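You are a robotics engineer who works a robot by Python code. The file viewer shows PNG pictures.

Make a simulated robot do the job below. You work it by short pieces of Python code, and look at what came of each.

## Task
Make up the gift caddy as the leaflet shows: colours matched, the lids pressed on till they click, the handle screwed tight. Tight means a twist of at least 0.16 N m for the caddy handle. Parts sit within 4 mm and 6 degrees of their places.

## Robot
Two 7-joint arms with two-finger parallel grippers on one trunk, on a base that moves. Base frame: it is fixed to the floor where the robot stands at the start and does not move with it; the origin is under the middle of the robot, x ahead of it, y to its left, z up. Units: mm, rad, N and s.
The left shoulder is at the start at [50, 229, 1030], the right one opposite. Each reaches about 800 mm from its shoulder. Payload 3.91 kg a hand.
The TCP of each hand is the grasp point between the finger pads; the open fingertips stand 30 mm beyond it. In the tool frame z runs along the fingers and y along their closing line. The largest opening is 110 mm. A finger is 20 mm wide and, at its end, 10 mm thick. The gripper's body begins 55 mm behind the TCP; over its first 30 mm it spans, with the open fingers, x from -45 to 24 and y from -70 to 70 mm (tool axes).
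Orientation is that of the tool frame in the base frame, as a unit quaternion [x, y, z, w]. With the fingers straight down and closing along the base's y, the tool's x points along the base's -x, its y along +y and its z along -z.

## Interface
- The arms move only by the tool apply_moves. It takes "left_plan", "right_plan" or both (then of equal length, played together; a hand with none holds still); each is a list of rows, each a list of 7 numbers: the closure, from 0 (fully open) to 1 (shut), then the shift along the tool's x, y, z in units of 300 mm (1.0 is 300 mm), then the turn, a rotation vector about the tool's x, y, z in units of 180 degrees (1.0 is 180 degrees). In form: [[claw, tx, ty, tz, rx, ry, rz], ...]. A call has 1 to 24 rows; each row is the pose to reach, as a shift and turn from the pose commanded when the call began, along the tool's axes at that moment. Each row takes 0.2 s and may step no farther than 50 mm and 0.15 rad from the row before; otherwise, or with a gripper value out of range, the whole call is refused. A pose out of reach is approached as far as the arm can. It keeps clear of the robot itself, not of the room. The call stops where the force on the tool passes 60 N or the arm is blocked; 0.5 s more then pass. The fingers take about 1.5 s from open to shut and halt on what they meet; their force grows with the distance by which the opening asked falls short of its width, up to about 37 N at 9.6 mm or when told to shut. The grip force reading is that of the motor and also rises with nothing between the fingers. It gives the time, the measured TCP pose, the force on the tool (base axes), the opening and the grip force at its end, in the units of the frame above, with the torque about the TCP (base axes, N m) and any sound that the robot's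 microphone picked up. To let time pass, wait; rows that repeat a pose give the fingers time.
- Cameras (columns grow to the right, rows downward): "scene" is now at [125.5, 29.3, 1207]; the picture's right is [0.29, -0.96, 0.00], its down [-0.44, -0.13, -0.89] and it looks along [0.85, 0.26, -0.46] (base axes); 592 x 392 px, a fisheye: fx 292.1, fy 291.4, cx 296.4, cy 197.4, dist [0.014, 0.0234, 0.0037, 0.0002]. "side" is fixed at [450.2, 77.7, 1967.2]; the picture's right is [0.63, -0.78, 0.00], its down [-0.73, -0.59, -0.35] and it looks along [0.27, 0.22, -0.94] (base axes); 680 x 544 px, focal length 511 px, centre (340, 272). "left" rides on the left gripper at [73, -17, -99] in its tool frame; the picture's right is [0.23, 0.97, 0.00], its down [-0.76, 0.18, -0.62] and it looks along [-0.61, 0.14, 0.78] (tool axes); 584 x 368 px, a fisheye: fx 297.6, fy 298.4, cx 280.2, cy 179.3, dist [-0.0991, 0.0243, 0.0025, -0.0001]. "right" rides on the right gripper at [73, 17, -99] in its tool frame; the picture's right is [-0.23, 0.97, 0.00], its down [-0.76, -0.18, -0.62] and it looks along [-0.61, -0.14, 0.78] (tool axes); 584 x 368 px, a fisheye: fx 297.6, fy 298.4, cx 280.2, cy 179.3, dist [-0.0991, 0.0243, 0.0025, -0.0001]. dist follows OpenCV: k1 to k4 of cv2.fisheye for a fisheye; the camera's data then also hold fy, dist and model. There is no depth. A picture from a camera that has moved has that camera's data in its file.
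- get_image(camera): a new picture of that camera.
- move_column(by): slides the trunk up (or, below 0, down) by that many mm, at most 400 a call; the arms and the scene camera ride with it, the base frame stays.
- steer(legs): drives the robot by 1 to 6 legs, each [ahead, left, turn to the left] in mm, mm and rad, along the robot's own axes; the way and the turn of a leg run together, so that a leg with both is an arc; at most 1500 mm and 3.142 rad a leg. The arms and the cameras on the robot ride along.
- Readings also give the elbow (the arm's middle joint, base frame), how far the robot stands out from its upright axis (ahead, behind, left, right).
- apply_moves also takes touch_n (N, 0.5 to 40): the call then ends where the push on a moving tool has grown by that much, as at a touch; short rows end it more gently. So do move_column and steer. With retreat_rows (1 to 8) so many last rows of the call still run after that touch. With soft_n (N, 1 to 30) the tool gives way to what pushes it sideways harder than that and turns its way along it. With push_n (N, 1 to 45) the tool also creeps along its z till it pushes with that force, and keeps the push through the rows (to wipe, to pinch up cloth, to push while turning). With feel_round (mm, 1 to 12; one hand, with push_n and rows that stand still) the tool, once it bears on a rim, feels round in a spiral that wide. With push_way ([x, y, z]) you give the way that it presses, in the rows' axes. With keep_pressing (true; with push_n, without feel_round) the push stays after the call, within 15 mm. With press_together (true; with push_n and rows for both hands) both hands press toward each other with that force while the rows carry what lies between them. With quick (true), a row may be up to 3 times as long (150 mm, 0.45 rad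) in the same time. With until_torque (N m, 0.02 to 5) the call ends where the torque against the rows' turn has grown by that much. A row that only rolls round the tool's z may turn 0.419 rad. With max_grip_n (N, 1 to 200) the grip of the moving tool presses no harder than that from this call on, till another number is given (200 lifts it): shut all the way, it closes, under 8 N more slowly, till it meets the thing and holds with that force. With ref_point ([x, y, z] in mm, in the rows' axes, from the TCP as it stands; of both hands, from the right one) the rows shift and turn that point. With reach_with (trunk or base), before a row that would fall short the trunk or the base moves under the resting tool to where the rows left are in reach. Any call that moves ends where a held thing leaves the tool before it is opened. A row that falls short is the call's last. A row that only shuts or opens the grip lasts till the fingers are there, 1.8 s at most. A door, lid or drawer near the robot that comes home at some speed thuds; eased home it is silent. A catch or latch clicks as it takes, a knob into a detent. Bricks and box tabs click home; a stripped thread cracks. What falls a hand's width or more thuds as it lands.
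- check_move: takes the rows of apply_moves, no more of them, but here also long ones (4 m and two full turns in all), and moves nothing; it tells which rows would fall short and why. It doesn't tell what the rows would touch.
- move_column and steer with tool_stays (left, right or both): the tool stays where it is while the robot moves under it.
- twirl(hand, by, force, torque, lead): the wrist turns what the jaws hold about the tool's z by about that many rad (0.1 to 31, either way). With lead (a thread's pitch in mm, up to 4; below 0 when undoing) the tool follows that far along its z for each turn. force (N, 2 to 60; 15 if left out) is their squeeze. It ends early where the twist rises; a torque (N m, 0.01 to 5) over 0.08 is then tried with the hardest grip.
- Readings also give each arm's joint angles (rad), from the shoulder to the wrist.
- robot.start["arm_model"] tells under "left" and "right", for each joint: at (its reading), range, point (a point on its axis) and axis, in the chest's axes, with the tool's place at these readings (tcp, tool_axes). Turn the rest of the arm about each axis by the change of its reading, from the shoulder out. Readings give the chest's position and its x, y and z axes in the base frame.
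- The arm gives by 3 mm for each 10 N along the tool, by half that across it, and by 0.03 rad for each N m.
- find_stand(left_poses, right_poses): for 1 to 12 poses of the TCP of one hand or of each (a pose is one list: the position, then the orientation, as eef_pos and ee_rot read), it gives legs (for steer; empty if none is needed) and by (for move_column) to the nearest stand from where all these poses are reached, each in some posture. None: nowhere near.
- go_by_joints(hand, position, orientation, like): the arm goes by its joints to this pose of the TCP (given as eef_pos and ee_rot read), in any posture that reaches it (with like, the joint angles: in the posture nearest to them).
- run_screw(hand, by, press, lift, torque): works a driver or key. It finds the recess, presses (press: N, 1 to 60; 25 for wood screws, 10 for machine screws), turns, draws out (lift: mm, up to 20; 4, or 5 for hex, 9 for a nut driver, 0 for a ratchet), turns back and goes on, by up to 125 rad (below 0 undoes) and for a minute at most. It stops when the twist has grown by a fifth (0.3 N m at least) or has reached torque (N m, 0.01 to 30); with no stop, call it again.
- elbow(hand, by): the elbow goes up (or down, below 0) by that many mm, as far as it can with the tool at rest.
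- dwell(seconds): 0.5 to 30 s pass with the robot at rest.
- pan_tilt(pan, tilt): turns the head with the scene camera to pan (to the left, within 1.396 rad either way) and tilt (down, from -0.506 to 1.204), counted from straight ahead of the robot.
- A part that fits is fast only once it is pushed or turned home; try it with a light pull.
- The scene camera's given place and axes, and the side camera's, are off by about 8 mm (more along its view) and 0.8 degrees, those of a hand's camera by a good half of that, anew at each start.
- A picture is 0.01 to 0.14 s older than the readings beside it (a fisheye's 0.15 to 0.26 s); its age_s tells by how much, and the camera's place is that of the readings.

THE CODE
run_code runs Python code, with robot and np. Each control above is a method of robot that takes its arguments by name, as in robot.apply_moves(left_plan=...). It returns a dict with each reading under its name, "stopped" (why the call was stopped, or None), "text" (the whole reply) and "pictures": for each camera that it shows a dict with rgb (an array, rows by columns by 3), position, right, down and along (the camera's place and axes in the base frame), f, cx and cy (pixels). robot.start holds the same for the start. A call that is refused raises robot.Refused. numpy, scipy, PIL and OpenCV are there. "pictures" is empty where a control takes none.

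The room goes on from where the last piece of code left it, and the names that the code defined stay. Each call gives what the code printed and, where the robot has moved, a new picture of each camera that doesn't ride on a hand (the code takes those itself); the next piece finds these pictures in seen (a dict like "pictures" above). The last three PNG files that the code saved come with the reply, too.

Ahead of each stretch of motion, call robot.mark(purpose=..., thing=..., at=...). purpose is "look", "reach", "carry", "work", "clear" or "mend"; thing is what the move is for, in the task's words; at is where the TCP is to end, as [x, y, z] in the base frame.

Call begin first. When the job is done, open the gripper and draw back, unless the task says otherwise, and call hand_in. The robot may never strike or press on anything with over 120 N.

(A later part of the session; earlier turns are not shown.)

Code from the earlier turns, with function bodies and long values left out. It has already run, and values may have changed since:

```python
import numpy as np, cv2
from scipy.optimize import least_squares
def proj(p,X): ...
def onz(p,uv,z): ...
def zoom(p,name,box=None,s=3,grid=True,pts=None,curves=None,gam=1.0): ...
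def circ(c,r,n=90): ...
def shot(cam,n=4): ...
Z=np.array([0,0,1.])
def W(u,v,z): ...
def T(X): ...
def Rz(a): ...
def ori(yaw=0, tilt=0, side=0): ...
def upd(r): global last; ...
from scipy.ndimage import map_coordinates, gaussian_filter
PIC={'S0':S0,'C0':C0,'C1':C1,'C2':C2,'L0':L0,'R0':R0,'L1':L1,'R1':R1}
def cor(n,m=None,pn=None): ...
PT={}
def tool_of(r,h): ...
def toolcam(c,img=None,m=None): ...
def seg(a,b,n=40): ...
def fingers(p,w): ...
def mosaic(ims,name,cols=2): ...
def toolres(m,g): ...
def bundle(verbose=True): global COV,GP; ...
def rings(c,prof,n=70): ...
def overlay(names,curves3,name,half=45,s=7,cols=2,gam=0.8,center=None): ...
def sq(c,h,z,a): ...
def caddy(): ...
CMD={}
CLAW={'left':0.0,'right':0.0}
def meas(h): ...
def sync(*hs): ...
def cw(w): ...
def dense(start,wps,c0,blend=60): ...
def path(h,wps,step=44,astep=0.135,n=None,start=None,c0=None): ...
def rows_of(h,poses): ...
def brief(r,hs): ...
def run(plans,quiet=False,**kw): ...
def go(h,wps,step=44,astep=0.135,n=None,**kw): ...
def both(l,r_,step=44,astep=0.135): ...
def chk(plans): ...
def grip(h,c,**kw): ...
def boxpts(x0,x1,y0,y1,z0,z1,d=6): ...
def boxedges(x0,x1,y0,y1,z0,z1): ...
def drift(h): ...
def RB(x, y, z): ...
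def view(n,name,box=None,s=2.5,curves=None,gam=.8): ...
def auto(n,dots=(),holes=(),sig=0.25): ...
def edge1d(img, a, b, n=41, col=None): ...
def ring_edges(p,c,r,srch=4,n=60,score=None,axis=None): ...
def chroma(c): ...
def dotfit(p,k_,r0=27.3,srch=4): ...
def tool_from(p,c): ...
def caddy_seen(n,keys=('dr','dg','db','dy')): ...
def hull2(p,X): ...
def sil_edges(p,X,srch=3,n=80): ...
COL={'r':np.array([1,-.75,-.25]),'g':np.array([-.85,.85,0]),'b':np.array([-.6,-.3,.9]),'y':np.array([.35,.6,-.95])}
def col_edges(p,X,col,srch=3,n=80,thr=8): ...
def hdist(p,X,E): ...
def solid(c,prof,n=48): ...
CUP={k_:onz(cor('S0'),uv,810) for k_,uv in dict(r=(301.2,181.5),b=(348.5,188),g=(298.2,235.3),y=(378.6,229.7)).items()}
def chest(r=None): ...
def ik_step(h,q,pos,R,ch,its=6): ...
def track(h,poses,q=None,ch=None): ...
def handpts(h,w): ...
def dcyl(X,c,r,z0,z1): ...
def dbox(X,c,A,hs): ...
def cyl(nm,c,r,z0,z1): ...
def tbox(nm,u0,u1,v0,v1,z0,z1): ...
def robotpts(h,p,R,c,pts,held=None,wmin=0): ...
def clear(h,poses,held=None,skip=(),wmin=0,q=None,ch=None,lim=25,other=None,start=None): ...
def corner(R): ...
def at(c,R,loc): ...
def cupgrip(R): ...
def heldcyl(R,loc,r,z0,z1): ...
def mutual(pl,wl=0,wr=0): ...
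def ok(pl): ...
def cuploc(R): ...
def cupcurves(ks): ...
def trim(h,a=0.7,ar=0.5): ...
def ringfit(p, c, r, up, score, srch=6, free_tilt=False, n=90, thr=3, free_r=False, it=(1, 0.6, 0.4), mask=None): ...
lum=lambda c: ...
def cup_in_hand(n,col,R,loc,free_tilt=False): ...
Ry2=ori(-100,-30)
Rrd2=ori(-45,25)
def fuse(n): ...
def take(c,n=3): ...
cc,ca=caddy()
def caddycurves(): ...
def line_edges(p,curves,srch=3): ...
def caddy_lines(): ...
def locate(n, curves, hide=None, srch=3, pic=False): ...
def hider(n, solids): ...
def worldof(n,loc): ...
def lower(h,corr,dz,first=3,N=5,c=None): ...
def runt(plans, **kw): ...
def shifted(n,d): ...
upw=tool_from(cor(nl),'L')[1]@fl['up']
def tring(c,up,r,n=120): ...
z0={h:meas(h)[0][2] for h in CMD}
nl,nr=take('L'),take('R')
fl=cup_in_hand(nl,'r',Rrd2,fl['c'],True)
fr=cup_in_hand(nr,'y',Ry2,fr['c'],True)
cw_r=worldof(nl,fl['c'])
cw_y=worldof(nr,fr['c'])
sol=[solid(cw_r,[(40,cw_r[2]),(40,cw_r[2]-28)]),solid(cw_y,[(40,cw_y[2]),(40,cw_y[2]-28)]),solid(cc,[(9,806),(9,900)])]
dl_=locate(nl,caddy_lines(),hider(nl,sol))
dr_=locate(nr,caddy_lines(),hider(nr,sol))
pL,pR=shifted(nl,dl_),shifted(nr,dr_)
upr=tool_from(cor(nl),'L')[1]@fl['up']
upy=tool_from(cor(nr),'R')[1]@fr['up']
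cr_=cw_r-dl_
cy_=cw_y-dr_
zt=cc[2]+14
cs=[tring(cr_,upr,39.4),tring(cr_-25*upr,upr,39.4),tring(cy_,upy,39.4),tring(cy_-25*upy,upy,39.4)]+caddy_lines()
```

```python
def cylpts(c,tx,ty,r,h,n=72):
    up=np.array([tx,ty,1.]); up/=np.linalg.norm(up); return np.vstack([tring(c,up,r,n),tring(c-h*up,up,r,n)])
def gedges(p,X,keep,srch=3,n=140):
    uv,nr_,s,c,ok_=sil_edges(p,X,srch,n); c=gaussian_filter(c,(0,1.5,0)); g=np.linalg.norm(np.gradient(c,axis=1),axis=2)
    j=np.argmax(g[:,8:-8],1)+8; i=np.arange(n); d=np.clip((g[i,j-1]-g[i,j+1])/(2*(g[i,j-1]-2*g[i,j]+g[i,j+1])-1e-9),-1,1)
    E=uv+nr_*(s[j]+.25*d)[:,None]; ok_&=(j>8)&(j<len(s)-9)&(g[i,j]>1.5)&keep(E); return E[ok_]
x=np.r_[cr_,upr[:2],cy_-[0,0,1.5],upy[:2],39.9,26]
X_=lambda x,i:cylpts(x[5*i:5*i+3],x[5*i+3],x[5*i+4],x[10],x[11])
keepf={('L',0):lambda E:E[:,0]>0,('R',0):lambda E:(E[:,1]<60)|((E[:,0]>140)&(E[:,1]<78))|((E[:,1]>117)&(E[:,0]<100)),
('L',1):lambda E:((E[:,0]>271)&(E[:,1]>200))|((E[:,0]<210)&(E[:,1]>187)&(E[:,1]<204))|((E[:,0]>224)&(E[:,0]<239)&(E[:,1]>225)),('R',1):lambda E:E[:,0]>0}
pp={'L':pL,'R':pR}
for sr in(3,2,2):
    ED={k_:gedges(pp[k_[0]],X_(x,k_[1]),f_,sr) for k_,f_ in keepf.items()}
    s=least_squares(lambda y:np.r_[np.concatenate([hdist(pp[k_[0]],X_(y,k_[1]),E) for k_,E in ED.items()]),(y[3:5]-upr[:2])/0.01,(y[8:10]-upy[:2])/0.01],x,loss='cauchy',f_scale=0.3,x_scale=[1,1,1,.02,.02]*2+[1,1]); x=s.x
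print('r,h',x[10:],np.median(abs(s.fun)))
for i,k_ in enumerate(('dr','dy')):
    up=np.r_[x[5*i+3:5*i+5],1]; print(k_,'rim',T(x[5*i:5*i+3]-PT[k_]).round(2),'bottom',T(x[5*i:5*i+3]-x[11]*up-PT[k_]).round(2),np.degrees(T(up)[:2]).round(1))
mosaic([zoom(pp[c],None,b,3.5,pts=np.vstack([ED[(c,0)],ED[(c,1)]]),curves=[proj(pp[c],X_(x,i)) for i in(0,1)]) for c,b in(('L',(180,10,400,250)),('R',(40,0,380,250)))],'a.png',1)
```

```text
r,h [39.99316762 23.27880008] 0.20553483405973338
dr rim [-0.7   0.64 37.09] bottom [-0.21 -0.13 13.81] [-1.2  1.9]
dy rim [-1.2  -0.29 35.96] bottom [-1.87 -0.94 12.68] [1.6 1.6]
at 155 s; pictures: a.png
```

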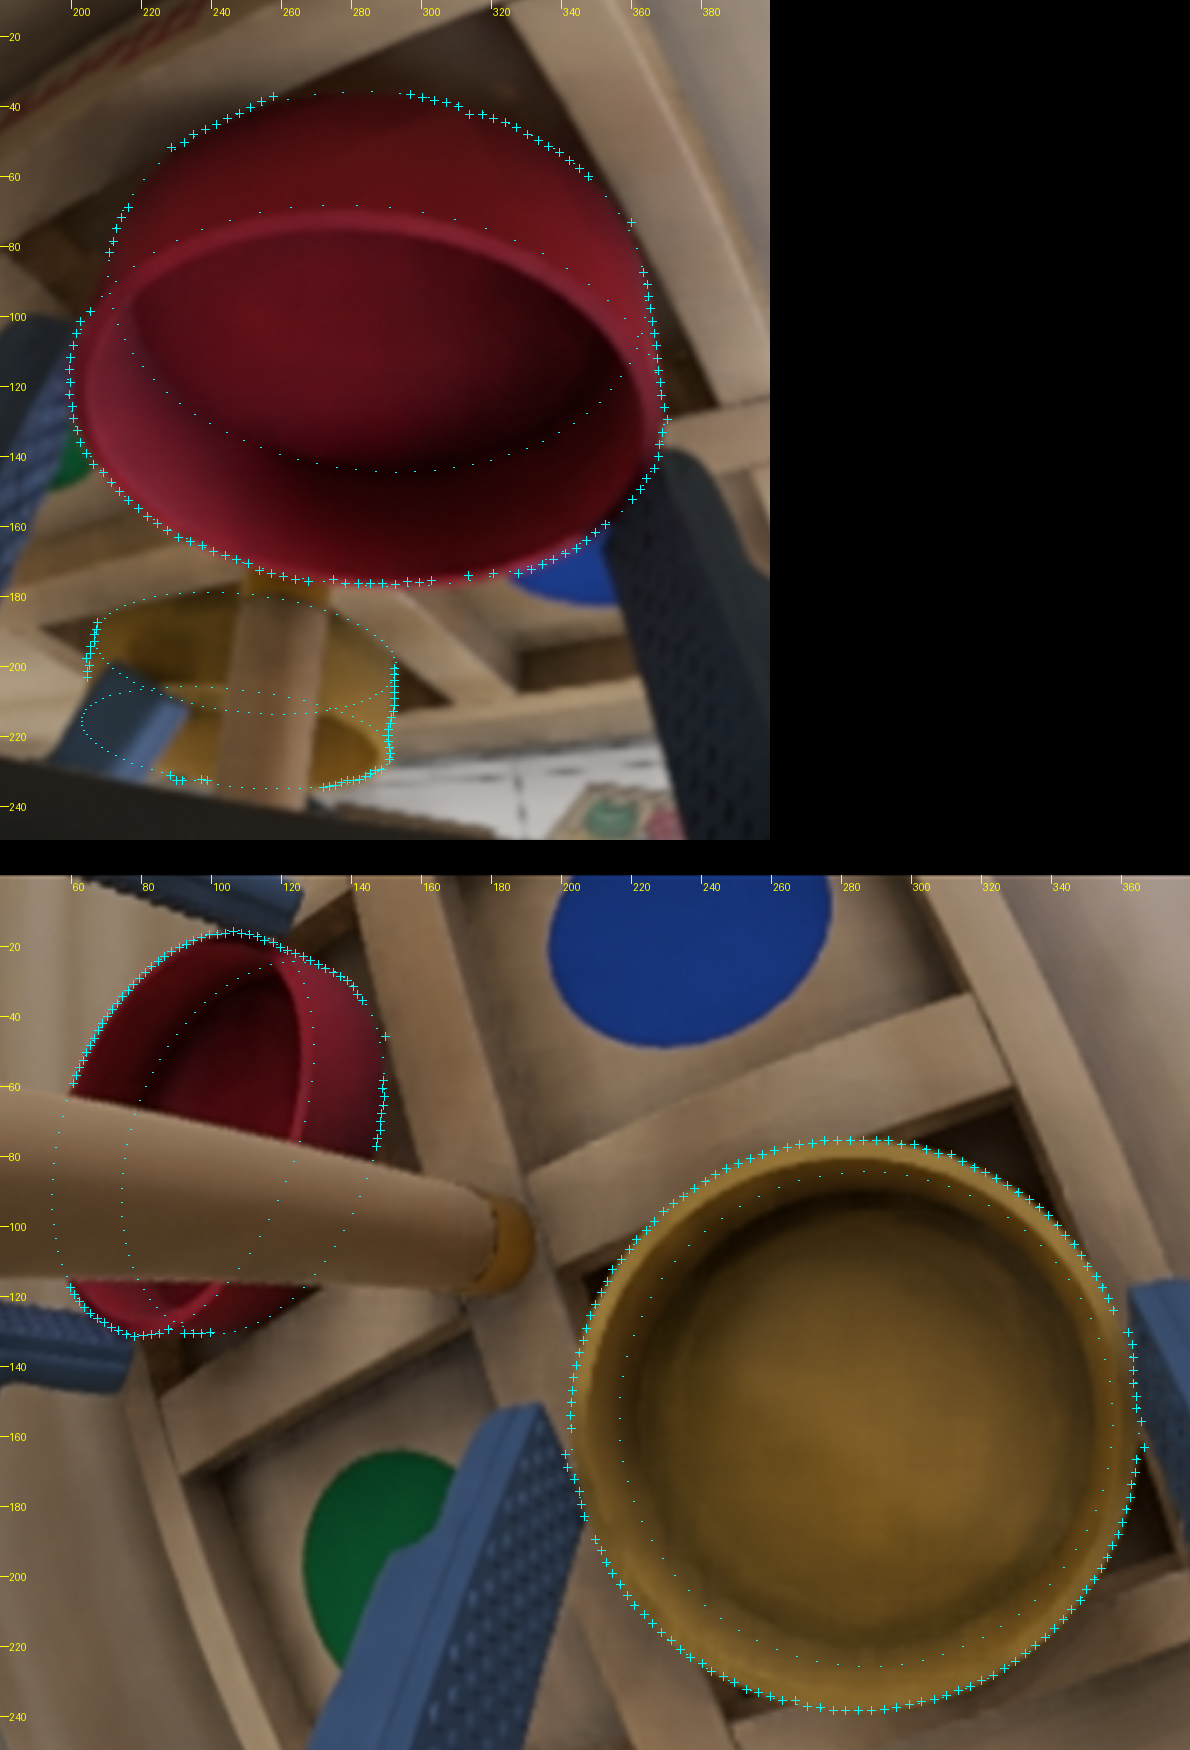

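```python
z0={h:meas(h)[0][2] for h in CMD}
def hold1(p,k=1): return [p[0]]*k+p
r=runt({'left':hold1(lower('left',W(0.3,-0.1,0),14.5,0,6)),'right':hold1(lower('right',W(1.5,0.7,0),13.5,-0.5,6))},touch_n=8)
print({h:meas(h)[0][2]-z0[h] for h in CMD})
nl,nr=take('L'),take('R')
def cup_in_hand(n,col,R,loc,free_tilt=False):
    pt=toolcam(n[0],PIC[n]); up=R.T@Z
    sc=lambda c:c@(COL[col]*0.6)+0.6*c.mean(-1)
    f=ringfit(pt,loc,40.0,up,sc,7,free_tilt); 
    print(n,'rim in tool',f['c'].round(2),'world diff',T(R@(f['c']-loc)).round(2),'tilt',np.degrees(T(R@f['up'])[:2]).round(1),len(f['E']),round(f['err'],2))
    f['im']=zoom(pt,None,(180,40,390,260),3.4,pts=f['E'],curves=[proj(pt,f['curve'])]); return f
fl=cup_in_hand(nl,'r',Rrd2,fl['c'],True); fr=cup_in_hand(nr,'y',Ry2,fr['c'],True)
print(T(worldof(nl,fl['c'])-PT['dr']),T(worldof(nr,fr['c'])-PT['dy']))
view(nl,'a.png',(60,0,520,300),2.5); view(nr,'b.png',(60,0,520,300),2.5)
```

```text
t=156.6 stop=None
 left T[ 738.3 -301.5  842.1] err[ 0.4 -1.9  3.3] rot[-0.08 -0.01 -0.18] F[ 0.6 -1.7  5.3] Tq[ 0.05 -0.05  0.02] w=79.2 g=14.2 q[ 1.18  0.16 -1.68  1.88  0.78 -1.29  1.03]
 right T[ 841.3 -418.6  844.4] err[-1.1 -1.1  3.1] rot[ 0.19 -0.1  -0.15] F[-0.7  0.2  7.1] Tq[0.01 0.05 0.03] w=78.7 g=13.9 q[ 1.23  1.04 -1.59  1.74 -1.39  0.91 -0.85]
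  >> left joints allow a turn about the tool's z of: [4.014, -2.618]
  >> right joints allow a turn about the tool's z of: [3.84, -2.094]
{'left': np.float64(-10.5), 'right': np.float64(-11.100000000000023)}
L17 rim in tool [ 2.88 -0.12 23.54] world diff [ 1.16 -0.84 -0.93] tilt [-1.2  1.2] 81 0.18
R14 rim in tool [-4.1  -0.13 28.19] world diff [-0.31 -0.1  -1.98] tilt [ 0.9 -0. ] 89 0.15
[ 0.03080679  0.39027817 27.30044599] [-0.89631582 -0.6844296  25.64976227]
at 157 s; pictures: scene, side, a.png, b.png
```

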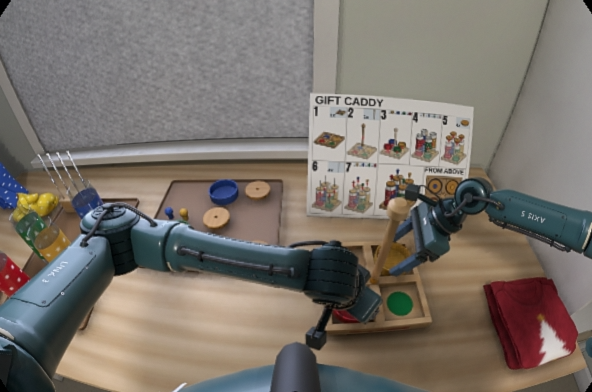

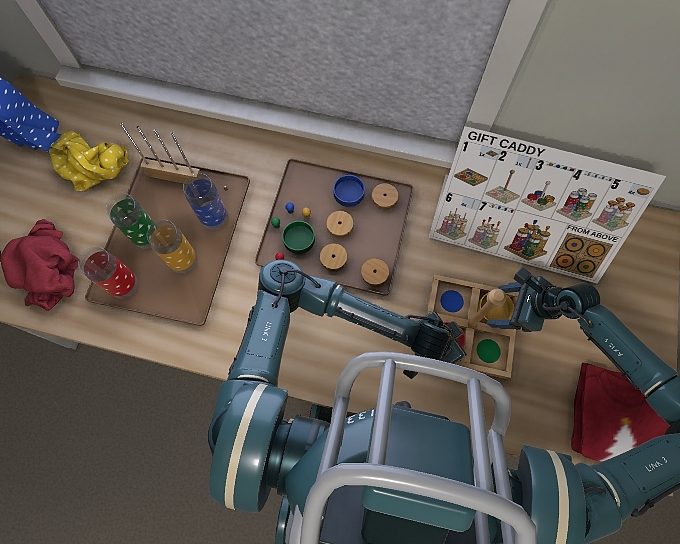

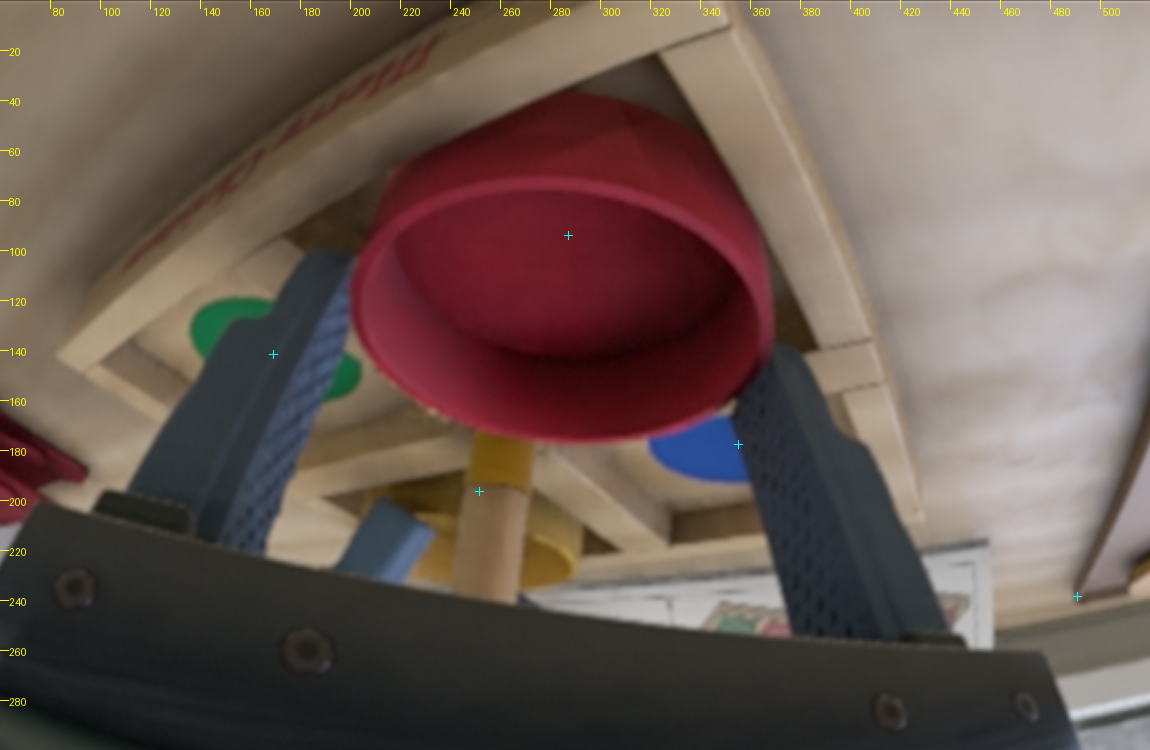

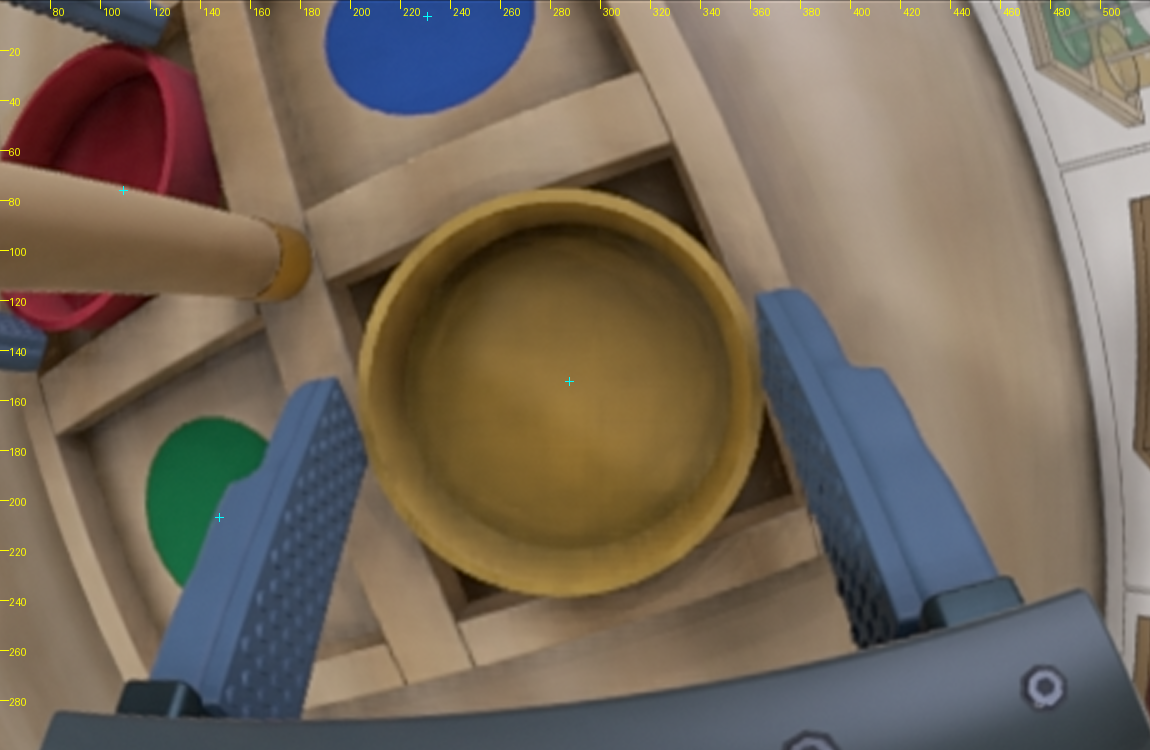

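```python
for k_ in'ry': cyl('cup'+k_,PT['d'+k_],40.5,792,818.5)
for k_ in'gb': cyl('cup'+k_,CUP[k_],40,786,812)
for k_ in'rgby': cyl('top'+k_,PT['t'+k_],11.5,786,821)
robot.mark(purpose='clear',thing='yellow cup and red cup',at=list(CMD['right'][0]+[0,0,40]))
r=run({h:[(CMD[h][0]+[0,0,2.5],CMD[h][1],cw(89))]*2 for h in CMD},quiet=True)
trim('left',.6); trim('right',.6)
def cuploc(R,b=1.0):
    f=R[:,2].copy(); f[2]=0; f/=np.linalg.norm(f); return corner(R)+R.T@f*b
Rg=ori(20,25); gg=at(np.r_[CUP['g'][:2],802.0],Rg,cuploc(Rg,0.5))
wl=[(CMD['left'][0]+W(-8,8,55),None,cw(92),30),(W(830,-50,930),ori(-5,25),cw(95),100),(gg+W(-15,-5,60),Rg,cw(95),25),(gg+[0,0,30],Rg)]
wr=[(CMD['right'][0]+W(0,-10,50),None,cw(89),30),(W(850,-520,990),ori(-100,-40))]
pl=both(wl,wr); clear('left',pl['left'],skip=['table']); clear('right',pl['right'],skip=['table']); mutual(pl)
if ok(pl):
    robot.mark(purpose='reach',thing='green cup',at=list(gg))
    r=run(pl)
    nl,nr,nc=take('L'),take('R'),take('C')
    cd=np.array([40,786.5,812]); view(nl,'a.png',(60,0,520,300),2.5,cupcurves('g')); view(nr,'b.png',(60,0,520,300),2.5,caddycurves()+[circ(PT[k_]+[0,0,26],40) for k_ in('dr','dy')])
```

```text
t=157.4 stop=None
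 left T[ 738.2 -301.5  842. ] err[ 0.3 -1.8  0.7] rot[-0.08 -0.01 -0.18] F[ 0.6  0.1 -0.3] Tq[ 0.   -0.02  0.03] w=88.9 g=0.0 q[ 1.18  0.16 -1.68  1.88  0.78 -1.3   1.03]
 right T[ 840.8 -418.   844.4] err[-1.6 -0.5  0.6] rot[-0.39  0.01 -0.17] F[-0.2 -0.1  0.1] Tq[0.01 0.02 0.01] w=88.8 g=0.0 q[ 1.24  1.04 -1.59  1.74 -1.4   0.91 -0.84]
  >> left joints allow a turn about the tool's z of: [4.014, -2.618]
  >> right joints allow a turn about the tool's z of: [3.84, -2.094]
left 13 rows; ik err 0.0 q [ 1.21  0.92 -1.45  1.73  0.91 -1.27  1.25] limit margin [1.67 0.56 0.9  0.34 1.91 0.54 1.73] elbow [ 625.  261. 1081.]
    [(6.1, 'finger', 'cupr', 0), (14.8, 'finger', 'base', 0), (21.4, 'finger', 'cupg', 12)]
right 13 rows; ik err 0.0 q [ 1.39  1.28 -1.4   1.63 -0.99  1.25 -1.15] limit margin [1.58 1.29 0.98 0.72 1.46 0.76 1.85] elbow [ 540. -724. 1135.]
    [(4.1, 'finger', 'cupy', 0), (10.4, 'finger', 'base', 0), (20.8, 'finger', 'rod', 0)]
between the arms (85, 'finger', 'finger', 0)
every row is in reach
t=160.5 stop=None
 left T[918.8  88.1 864.4] err[-1.   0.5  1. ] rot[ 0.02  0.26 -0.12] F[ 1.1  0.6 -0.3] Tq[0.   0.01 0.01] w=93.7 g=0.0 q[ 1.2   0.92 -1.45  1.72  0.92 -1.28  1.24]
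 right T[ 848.7 -520.8  989. ] err[-1.3 -0.8 -1. ] rot[ 0.15 -0.13 -0.15] F[-0.3  0.6 -0.1] Tq[-0.    0.04  0.02] w=88.8 g=0.0 q[ 1.36  1.28 -1.36  1.63 -1.    1.24 -1.15]
  >> left joints allow a turn about the tool's z of: [4.538, -3.142]
  >> right joints allow a turn about the tool's z of: [4.189, -1.92]
at 160 s; pictures: scene, side, a.png, b.png
```

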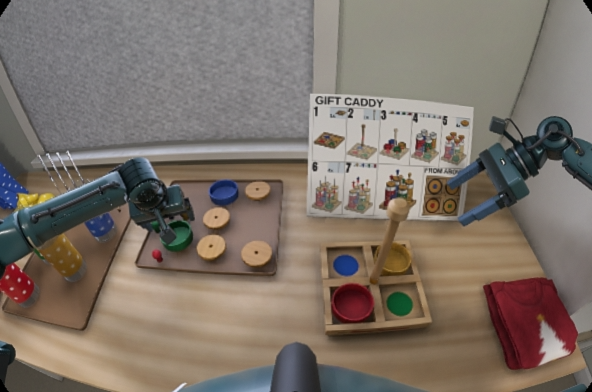

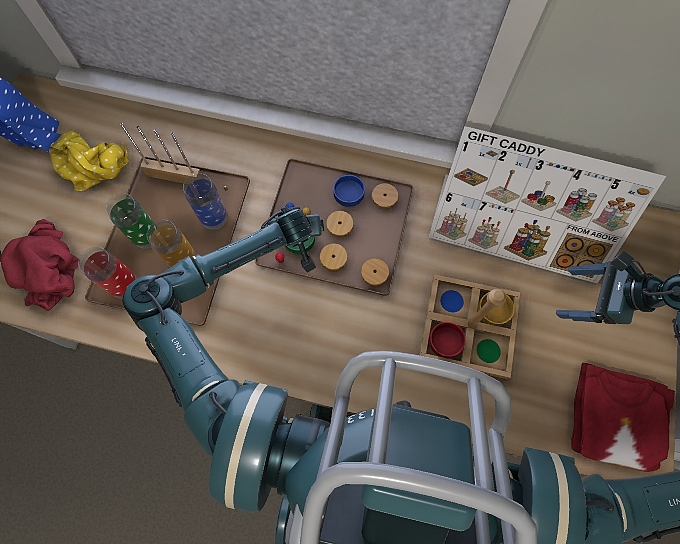

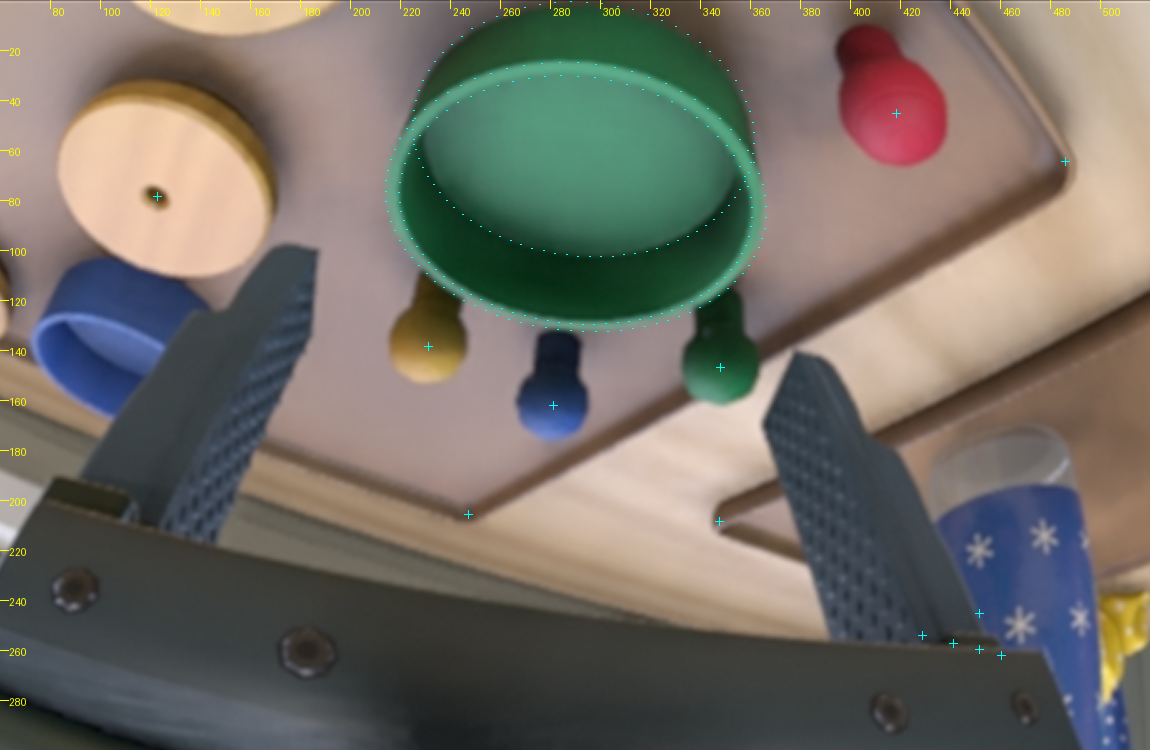

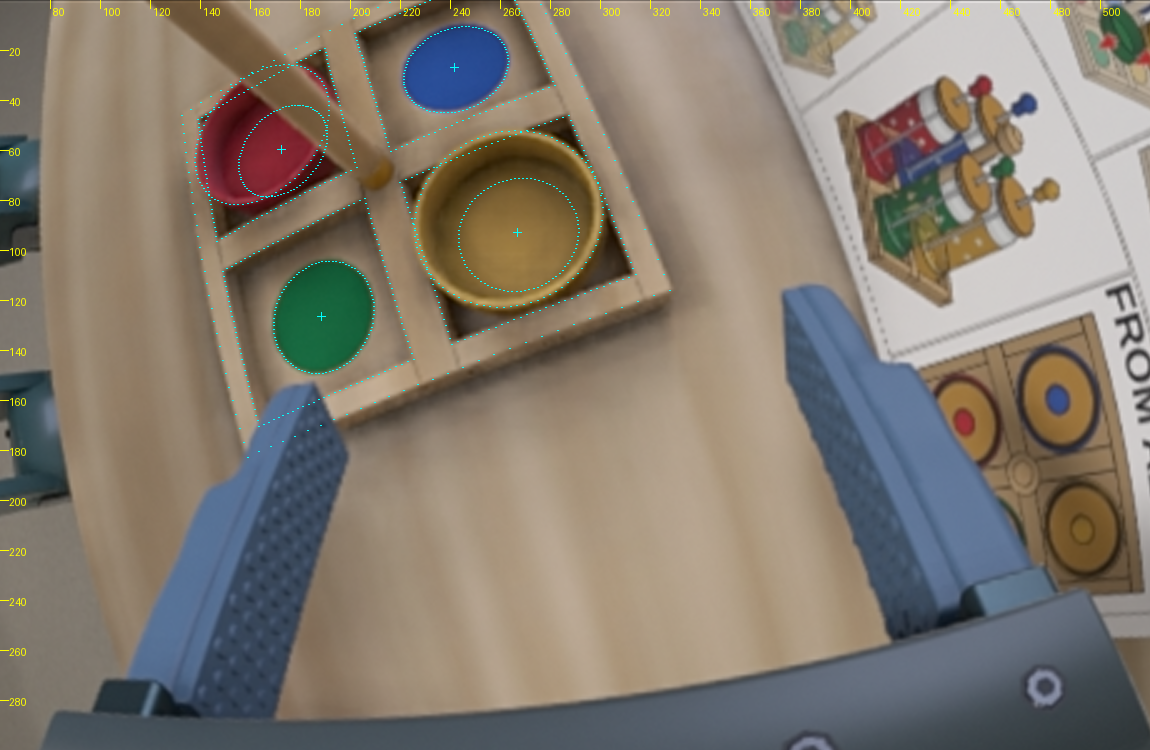

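```python
NTOP=nl
trim('left',.6)
r=go('left',[(gg+W(0,0,0.5),Rg)],step=25,quiet=True)
r=grip('left',1.0,max_grip_n=20)
nl=take('L'); fl=cup_in_hand(nl,'g',Rg,cuploc(Rg,.5)+Rg.T@Z*9.5)
Rg2=ori(25,25); HV=806.3+26+8
tg_=at(np.r_[PT['dg'][:2],HV],Rg2,fl['c'])
wl=[(gg+[0,0,85],Rg,1.,35),(W(730,-130,925),ori(15,25),1.,100),(W(700,-340,915),Rg2,1.,50),(tg_+[0,0,35],Rg2,1.,20),(tg_,Rg2)]
pl={'left':path('left',wl)}; hc=heldcyl(Rg,fl['c'],40,-26,0); clear('left',pl['left'],hc,['cupg','table'],80); mutual(pl,80,89)
good=ok(pl) and last['left_width']>78
if good:
    robot.mark(purpose='carry',thing='green cup',at=list(tg_+[0,0,-22]))
    r=run(pl)
    nl,nr=take('L'),take('R')
    fl=cup_in_hand(nl,'g',Rg2,fl['c'],True); cw_g=worldof(nl,fl['c'])
    def cupsol(c): return solid(c,[(41,c[2]),(41,c[2]-27)])
    sol=[cupsol(cw_g),cupsol(PT['dr']+[0,0,26]),cupsol(PT['dy']+[0,0,26]),solid(cc,[(9,806),(9,900)])]
    dl_,i1=locate(nl,caddy_lines(),hider(nl,sol),pic=True); dr_,i2=locate(nr,caddy_lines(),hider(nr,sol),pic=True)
    up=tool_from(cor(nl),'L')[1]@fl['up']; print('rim',T(cw_g-dl_-PT['dg']).round(2),'bottom',T(cw_g-dl_-25*up-PT['dg']).round(2))
    pR=shifted(nr,dr_); mosaic([i1,fl['im'],zoom(pR,None,(130,70,240,180),7,curves=[proj(pR,tring(cw_g-dl_-d*up,up,40)) for d in(0,24)])],'a.png')
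```

```text
t=161.4 stop=None
 left T[920.3  86.5 834.4] err[ 0.4 -1.2  0.5] rot[0.07 0.32 0.3 ] F[-0.5  0.1 -0.5] Tq[ 0.    0.   -0.01] w=93.7 g=0.0 q[ 1.15  0.9  -1.46  1.68  0.87 -1.23  1.26]
  >> left joints allow a turn about the tool's z of: [4.538, -3.142]
t=162.9 stop=None
 left T[920.6  86.6 834.8] err[ 0.7 -1.1  0.9] rot[0.05 0.09 0.28] F[ 0.1  0.5 -0.7] Tq[ 0.03  0.01 -0.02] w=78.7 g=18.1 q[ 1.15  0.9  -1.46  1.68  0.86 -1.22  1.26]
  >> left joints allow a turn about the tool's z of: [4.538, -3.142]
L19 rim in tool [ 5.25 -0.11 23.15] world diff [ 0.89  0.21 -1.28] tilt [-0. -0.] 88 0.18
left 17 rows; ik err 23.1 q [ 1.23 -0.39 -1.67  1.31  0.89 -1.71  2.13] limit margin [1.55 0.01 0.86 0.25 1.76 0.   0.77] elbow [ 696. -111. 1057.]
    [(7.3, 'held', 'base', 16), (16.9, 'finger', 'topg', 0), (17.1, 'held', 'topy', 0), (17.9, 'held', 'topg', 0), (19.6, 'held', 'cupr', 16), (19.7, 'held', 'rod', 14), (20.0, 'held', 'cupy', 16), (20.2, 'held', 'topr', 0), (21.5, 'finger', 'cupr', 16)]
between the arms (52, 'body', 'finger', 15)
left hand would fall short: row 15, 16, 17 (row 15: joint 2 at its end (1 is at the shoulder); short by 12.0 mm and 0.0 rad; no clear posture reaches the last pose from here; it does with the base -71.0 mm ahead and -71.0 to the left; it does with the tool turned by [-0.14, -0.192, -0.105] rad about the base axes; with reach_with the robot looks for a place from which the rows are in reach)
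at 163 s; pictures: scene, side
```

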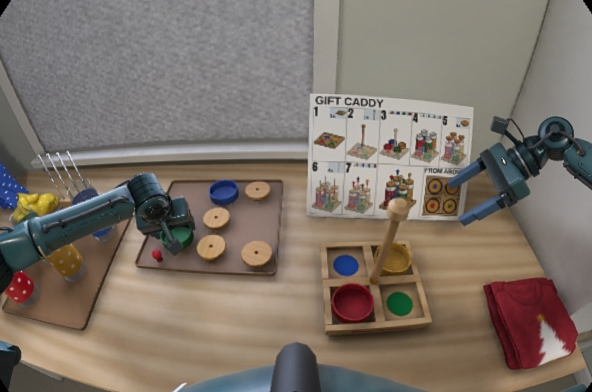

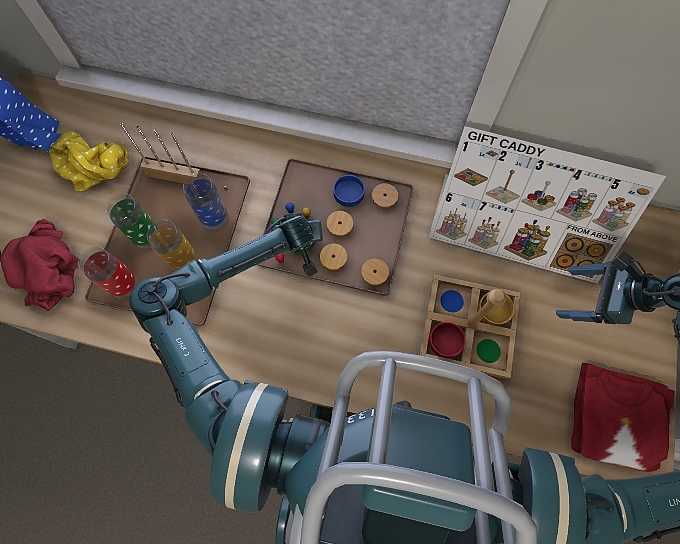

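```python
for yw in(10,0,-10,-20):
    Rg2=ori(yw,25); tg_=at(np.r_[PT['dg'][:2],HV],Rg2,fl['c'])
    wl=[(gg+[0,0,85],Rg,1.,35),(W(730,-130,925),ori(yw,25),1.,100),(W(700,-340,915),Rg2,1.,50),(tg_+[0,0,35],Rg2,1.,20),(tg_,Rg2,1.,0),(tg_-[0,0,23],Rg2)]
    pl={'left':path('left',wl)}; print('==',yw); clear('left',pl['left'],hc,['cupg','table','topg','topy','topr'],86); ok(pl)
```

```text
== 10
left 18 rows; ik err 9.9 q [ 1.06 -0.38 -1.6   1.31  0.65 -1.7   1.82] limit margin [1.69 0.02 0.93 0.24 1.89 0.05 0.98] elbow [ 678. -109. 1014.]
    [(-8.4, 'held', 'base', 17), (2.1, 'finger', 'base', 17), (3.5, 'finger', 'cupr', 17), (19.6, 'held', 'cupr', 16), (19.8, 'held', 'rod', 15), (20.0, 'held', 'cupy', 16)]
left hand would fall short: row 16, 17, 18 (row 16: joint 2 at its end (1 is at the shoulder); short by 6.0 mm and 0.0 rad; no clear posture reaches the last pose from here; it does with the base -71.0 mm ahead and -71.0 to the left; it does with the tool turned by [-0.192, -0.14, -0.105] rad about the base axes; with reach_with the robot looks for a place from which the rows are in reach)
== 0
left 18 rows; ik err 0.0 q [ 1.14 -0.38 -1.68  1.32  0.74 -1.6   1.73] limit margin [1.69 0.02 0.89 0.21 1.89 0.13 1.13] elbow [ 688. -108. 1033.]
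    [(-8.4, 'held', 'base', 17), (2.1, 'finger', 'base', 17), (5.1, 'finger', 'cupr', 17), (19.2, 'held', 'cupr', 16), (19.4, 'held', 'rod', 15), (19.7, 'held', 'cupy', 17), (24.3, 'finger', 'rod', 17)]
every row is in reach
== -10
left 18 rows; ik err 0.0 q [ 1.15 -0.33 -1.68  1.39  0.73 -1.54  1.59] limit margin [1.69 0.07 0.89 0.19 1.88 0.2  1.29] elbow [ 694.  -94. 1032.]
    [(-8.4, 'held', 'base', 17), (2.1, 'finger', 'base', 17), (5.2, 'finger', 'cupr', 17), (15.1, 'finger', 'rod', 16), (19.4, 'held', 'cupr', 16), (19.7, 'held', 'rod', 15), (19.9, 'held', 'cupy', 17)]
every row is in reach
== -20
left 18 rows; ik err 0.0 q [ 1.15 -0.28 -1.68  1.45  0.73 -1.47  1.43] limit margin [1.69 0.12 0.89 0.17 1.88 0.29 1.45] elbow [ 700.  -79. 1030.]
    [(-8.4, 'held', 'base', 17), (2.1, 'finger', 'base', 17), (7.5, 'finger', 'rod', 16), (7.8, 'finger', 'cupr', 17), (19.6, 'held', 'cupr', 16), (20.0, 'held', 'cupy', 16), (20.2, 'held', 'rod', 15)]
every row is in reach
at 163 s; pictures: scene, side
```

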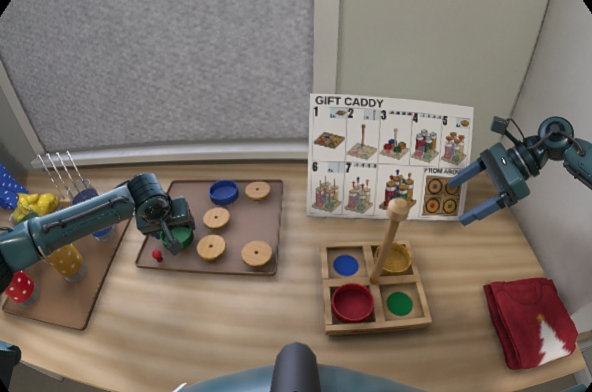

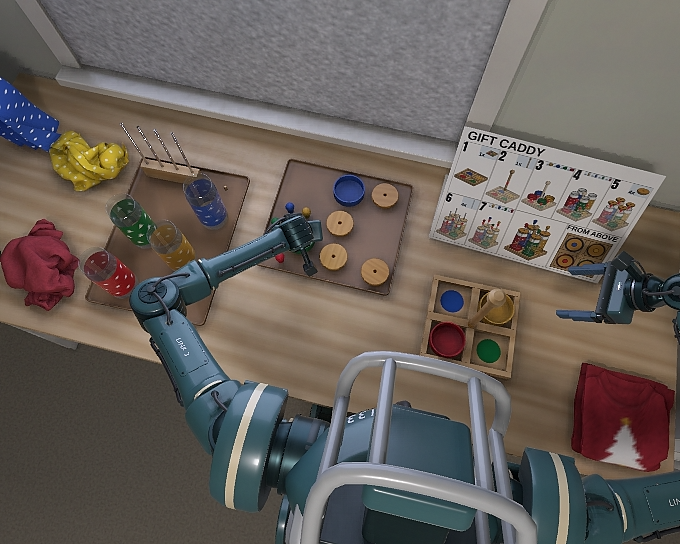

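```python
Rg2=ori(-8,25); tg_=at(np.r_[PT['dg'][:2],HV],Rg2,fl['c'])
wl=[(gg+[0,0,85],Rg,1.,35),(W(730,-130,925),ori(-5,25),1.,100),(W(695,-345,915),Rg2,1.,45),(tg_+[0,0,35],Rg2,1.,20),(tg_,Rg2)]
pl={'left':path('left',wl)}
def cupsol(c): return solid(c,[(41,c[2]),(41,c[2]-27)])
def cupcheck(col,placed,R,loc):
    nl,nr=take('L'),take('R')
    f=cup_in_hand(nl,col,R,loc,True); c=worldof(nl,f['c'])
    sol=[cupsol(c),solid(cc,[(9,806),(9,900)])]+[cupsol(PT['d'+k_]+[0,0,26]) for k_ in placed]
    dl_,i1=locate(nl,caddy_lines(),hider(nl,sol),pic=True)
    t,Rt=tool_from(cor(nl),'L'); hp=handpts('left',80); fs=[hp['finger'][hp['finger'][:,1]*s>0]@Rt.T+t for s in(-1,1)]
    dr_,i2=locate(nr,caddy_lines(),hider(nr,sol+fs+[hp['body']@Rt.T+t]),pic=True)
    up=Rt@f['up']; rel=c-dl_-PT['d'+col]; print('rim',T(rel).round(2),'bottom',T(rel-25*up).round(2))
    pR=shifted(nr,dr_); m=proj(pR,c)[0].astype(int)
    mosaic([i1,f['im'],zoom(pR,None,(m[0]-50,m[1]-45,m[0]+50,m[1]+55),7,curves=[proj(pR,tring(c-dl_-d*up,up,40)) for d in(0,24)],gam=.7)],'a.png')
    return f,rel,up
if ok(pl):
    robot.mark(purpose='carry',thing='green cup',at=list(tg_+[0,0,-22]))
    r=run(pl); fl,rel,up=cupcheck('g','ry',Rg2,fl['c'])
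```

```text
every row is in reach
t=164.7 stop=stopped in row 7 (left hand): the held thing left the tool; the commanded pose is now the measured one
 left T[824.2 -24.3 919.6] err[ 85.8 381.5  56.1] rot[ 0.04 -0.29 16.05] F[-0.2 -0.1 -0.7] Tq[-0.01 -0.    0.02] w=47.3 g=0.1 q[ 1.26  0.86 -1.44  2.16  0.91 -1.53  1.43]
  >> left joints allow a turn about the tool's z of: [4.887, -2.094]
  >> stopped in row 7 (left hand): the held thing left the tool; the commanded pose is now the measured one
L20 rim in tool [13.9  -8.43  2.53] world diff [-17.55  -5.94  15.03] tilt [6.7 1.4] 14 1.34
L20 shift [-1.57  0.88 -0.04] 23 of 29
R16 shift [-1.11  0.13  0.46] 359 of 407
rim [ 72.33 370.58 120.22] bottom [ 69.84 369.23  95.38]
at 166 s; pictures: scene, side, a.png
```

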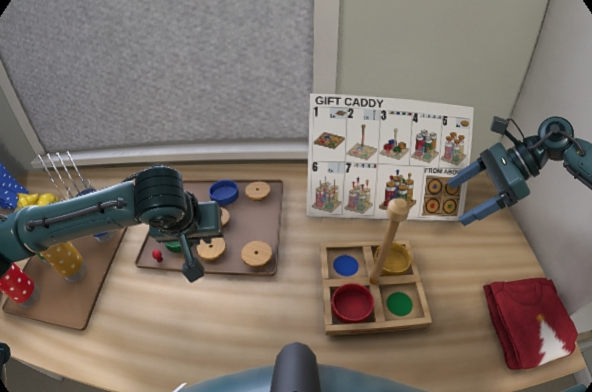

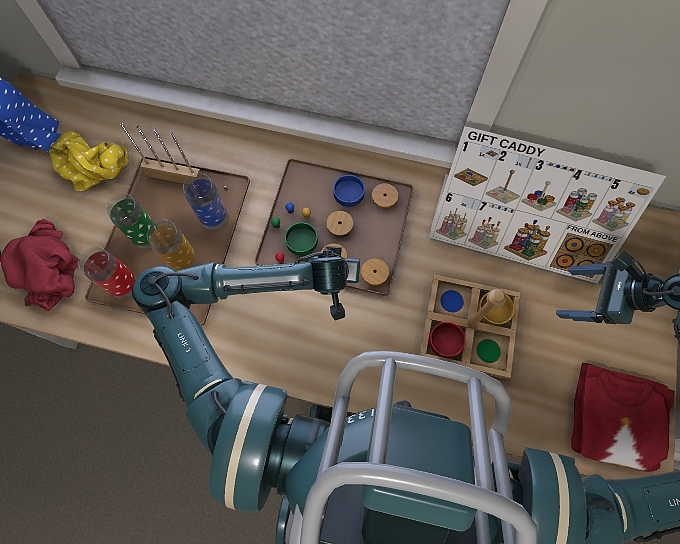

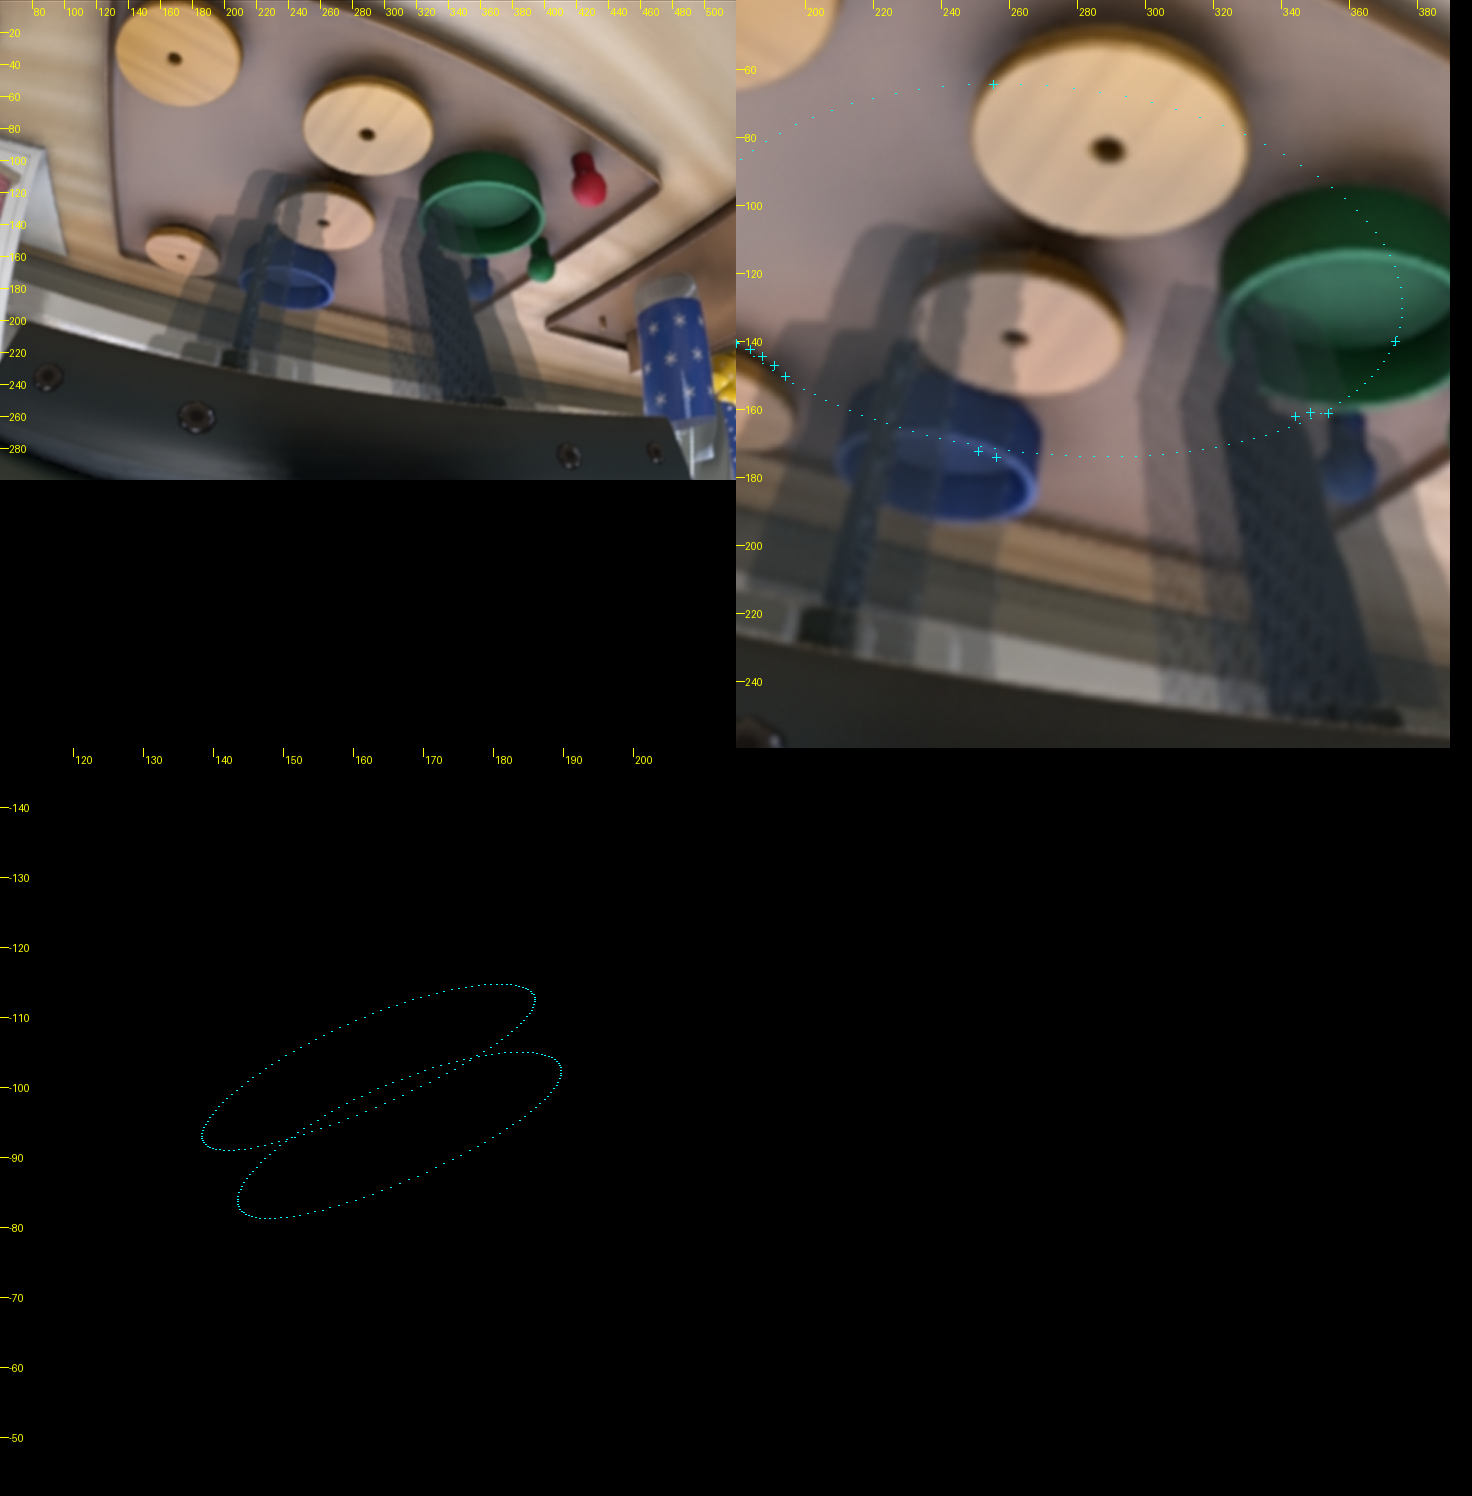

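```python
r=upd(robot.dwell(seconds=0.5)); sync('left'); CLAW['left']=1.0; brief(r,['left'])
nl,nc=take('L'),take('C'); Sn=shot('side',4)
p=cor(nl); sc=lambda c:c@(COL['g']*0.6)+0.6*c.mean(-1)
c0=onz(p,(361,136),812); f=ringfit(p,c0,40,Z,sc,6); print(T(f['c']),T(CUP['g']),f['err'])
pS={**cor('S0'),'rgb':Sn['rgb']}
Es={'L':col_edges(p,solid(f['c'],[(40,788),(40,812)]),'g',3),'S':col_edges(pS,solid(f['c'],[(40,788),(40,812)]),'g',3)}
s=least_squares(lambda x:np.r_[hdist(p,solid(x,[(40.5,788.5),(40.5,812)]),Es['L']),hdist(pS,solid(x,[(40.5,788.5),(40.5,812)]),Es['S'])],f['c'][:2],loss='cauchy',f_scale=.4); print(T(np.r_[s.x,0]))
CUP['g']=np.r_[(s.x+f['c'][:2])/2,812]
tops=[c for k_ in'rgby' for c in rings(PT['t'+k_],[(11,PT['t'+k_][2]),(6.5,787)],30)]
view(nl,'a.png',(200,60,480,220),5,cupcurves('gb')+tops); zoom(pS,'b.png',(250,170,370,280),9,curves=[proj(pS,c) for c in cupcurves('gb')+tops])
```

```text
t=167.0 stop=None
 left T[824.8 -25.7 920.1] err[0. 0. 0.] rot[0. 0. 0.] F[ 0.8 -1.2 -0.6] Tq[ 0.01 -0.    0.02] w=0.0 g=28.8 q[ 1.26  0.86 -1.44  2.16  0.91 -1.53  1.43]
[917.39140692  78.40033107 813.30212907] [923.72635944  89.0601822  812.16461194] 0.2988510701508106
[919.93577914  79.8469578    0.        ]
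at 167 s; pictures: scene, side, a.png, b.png
```

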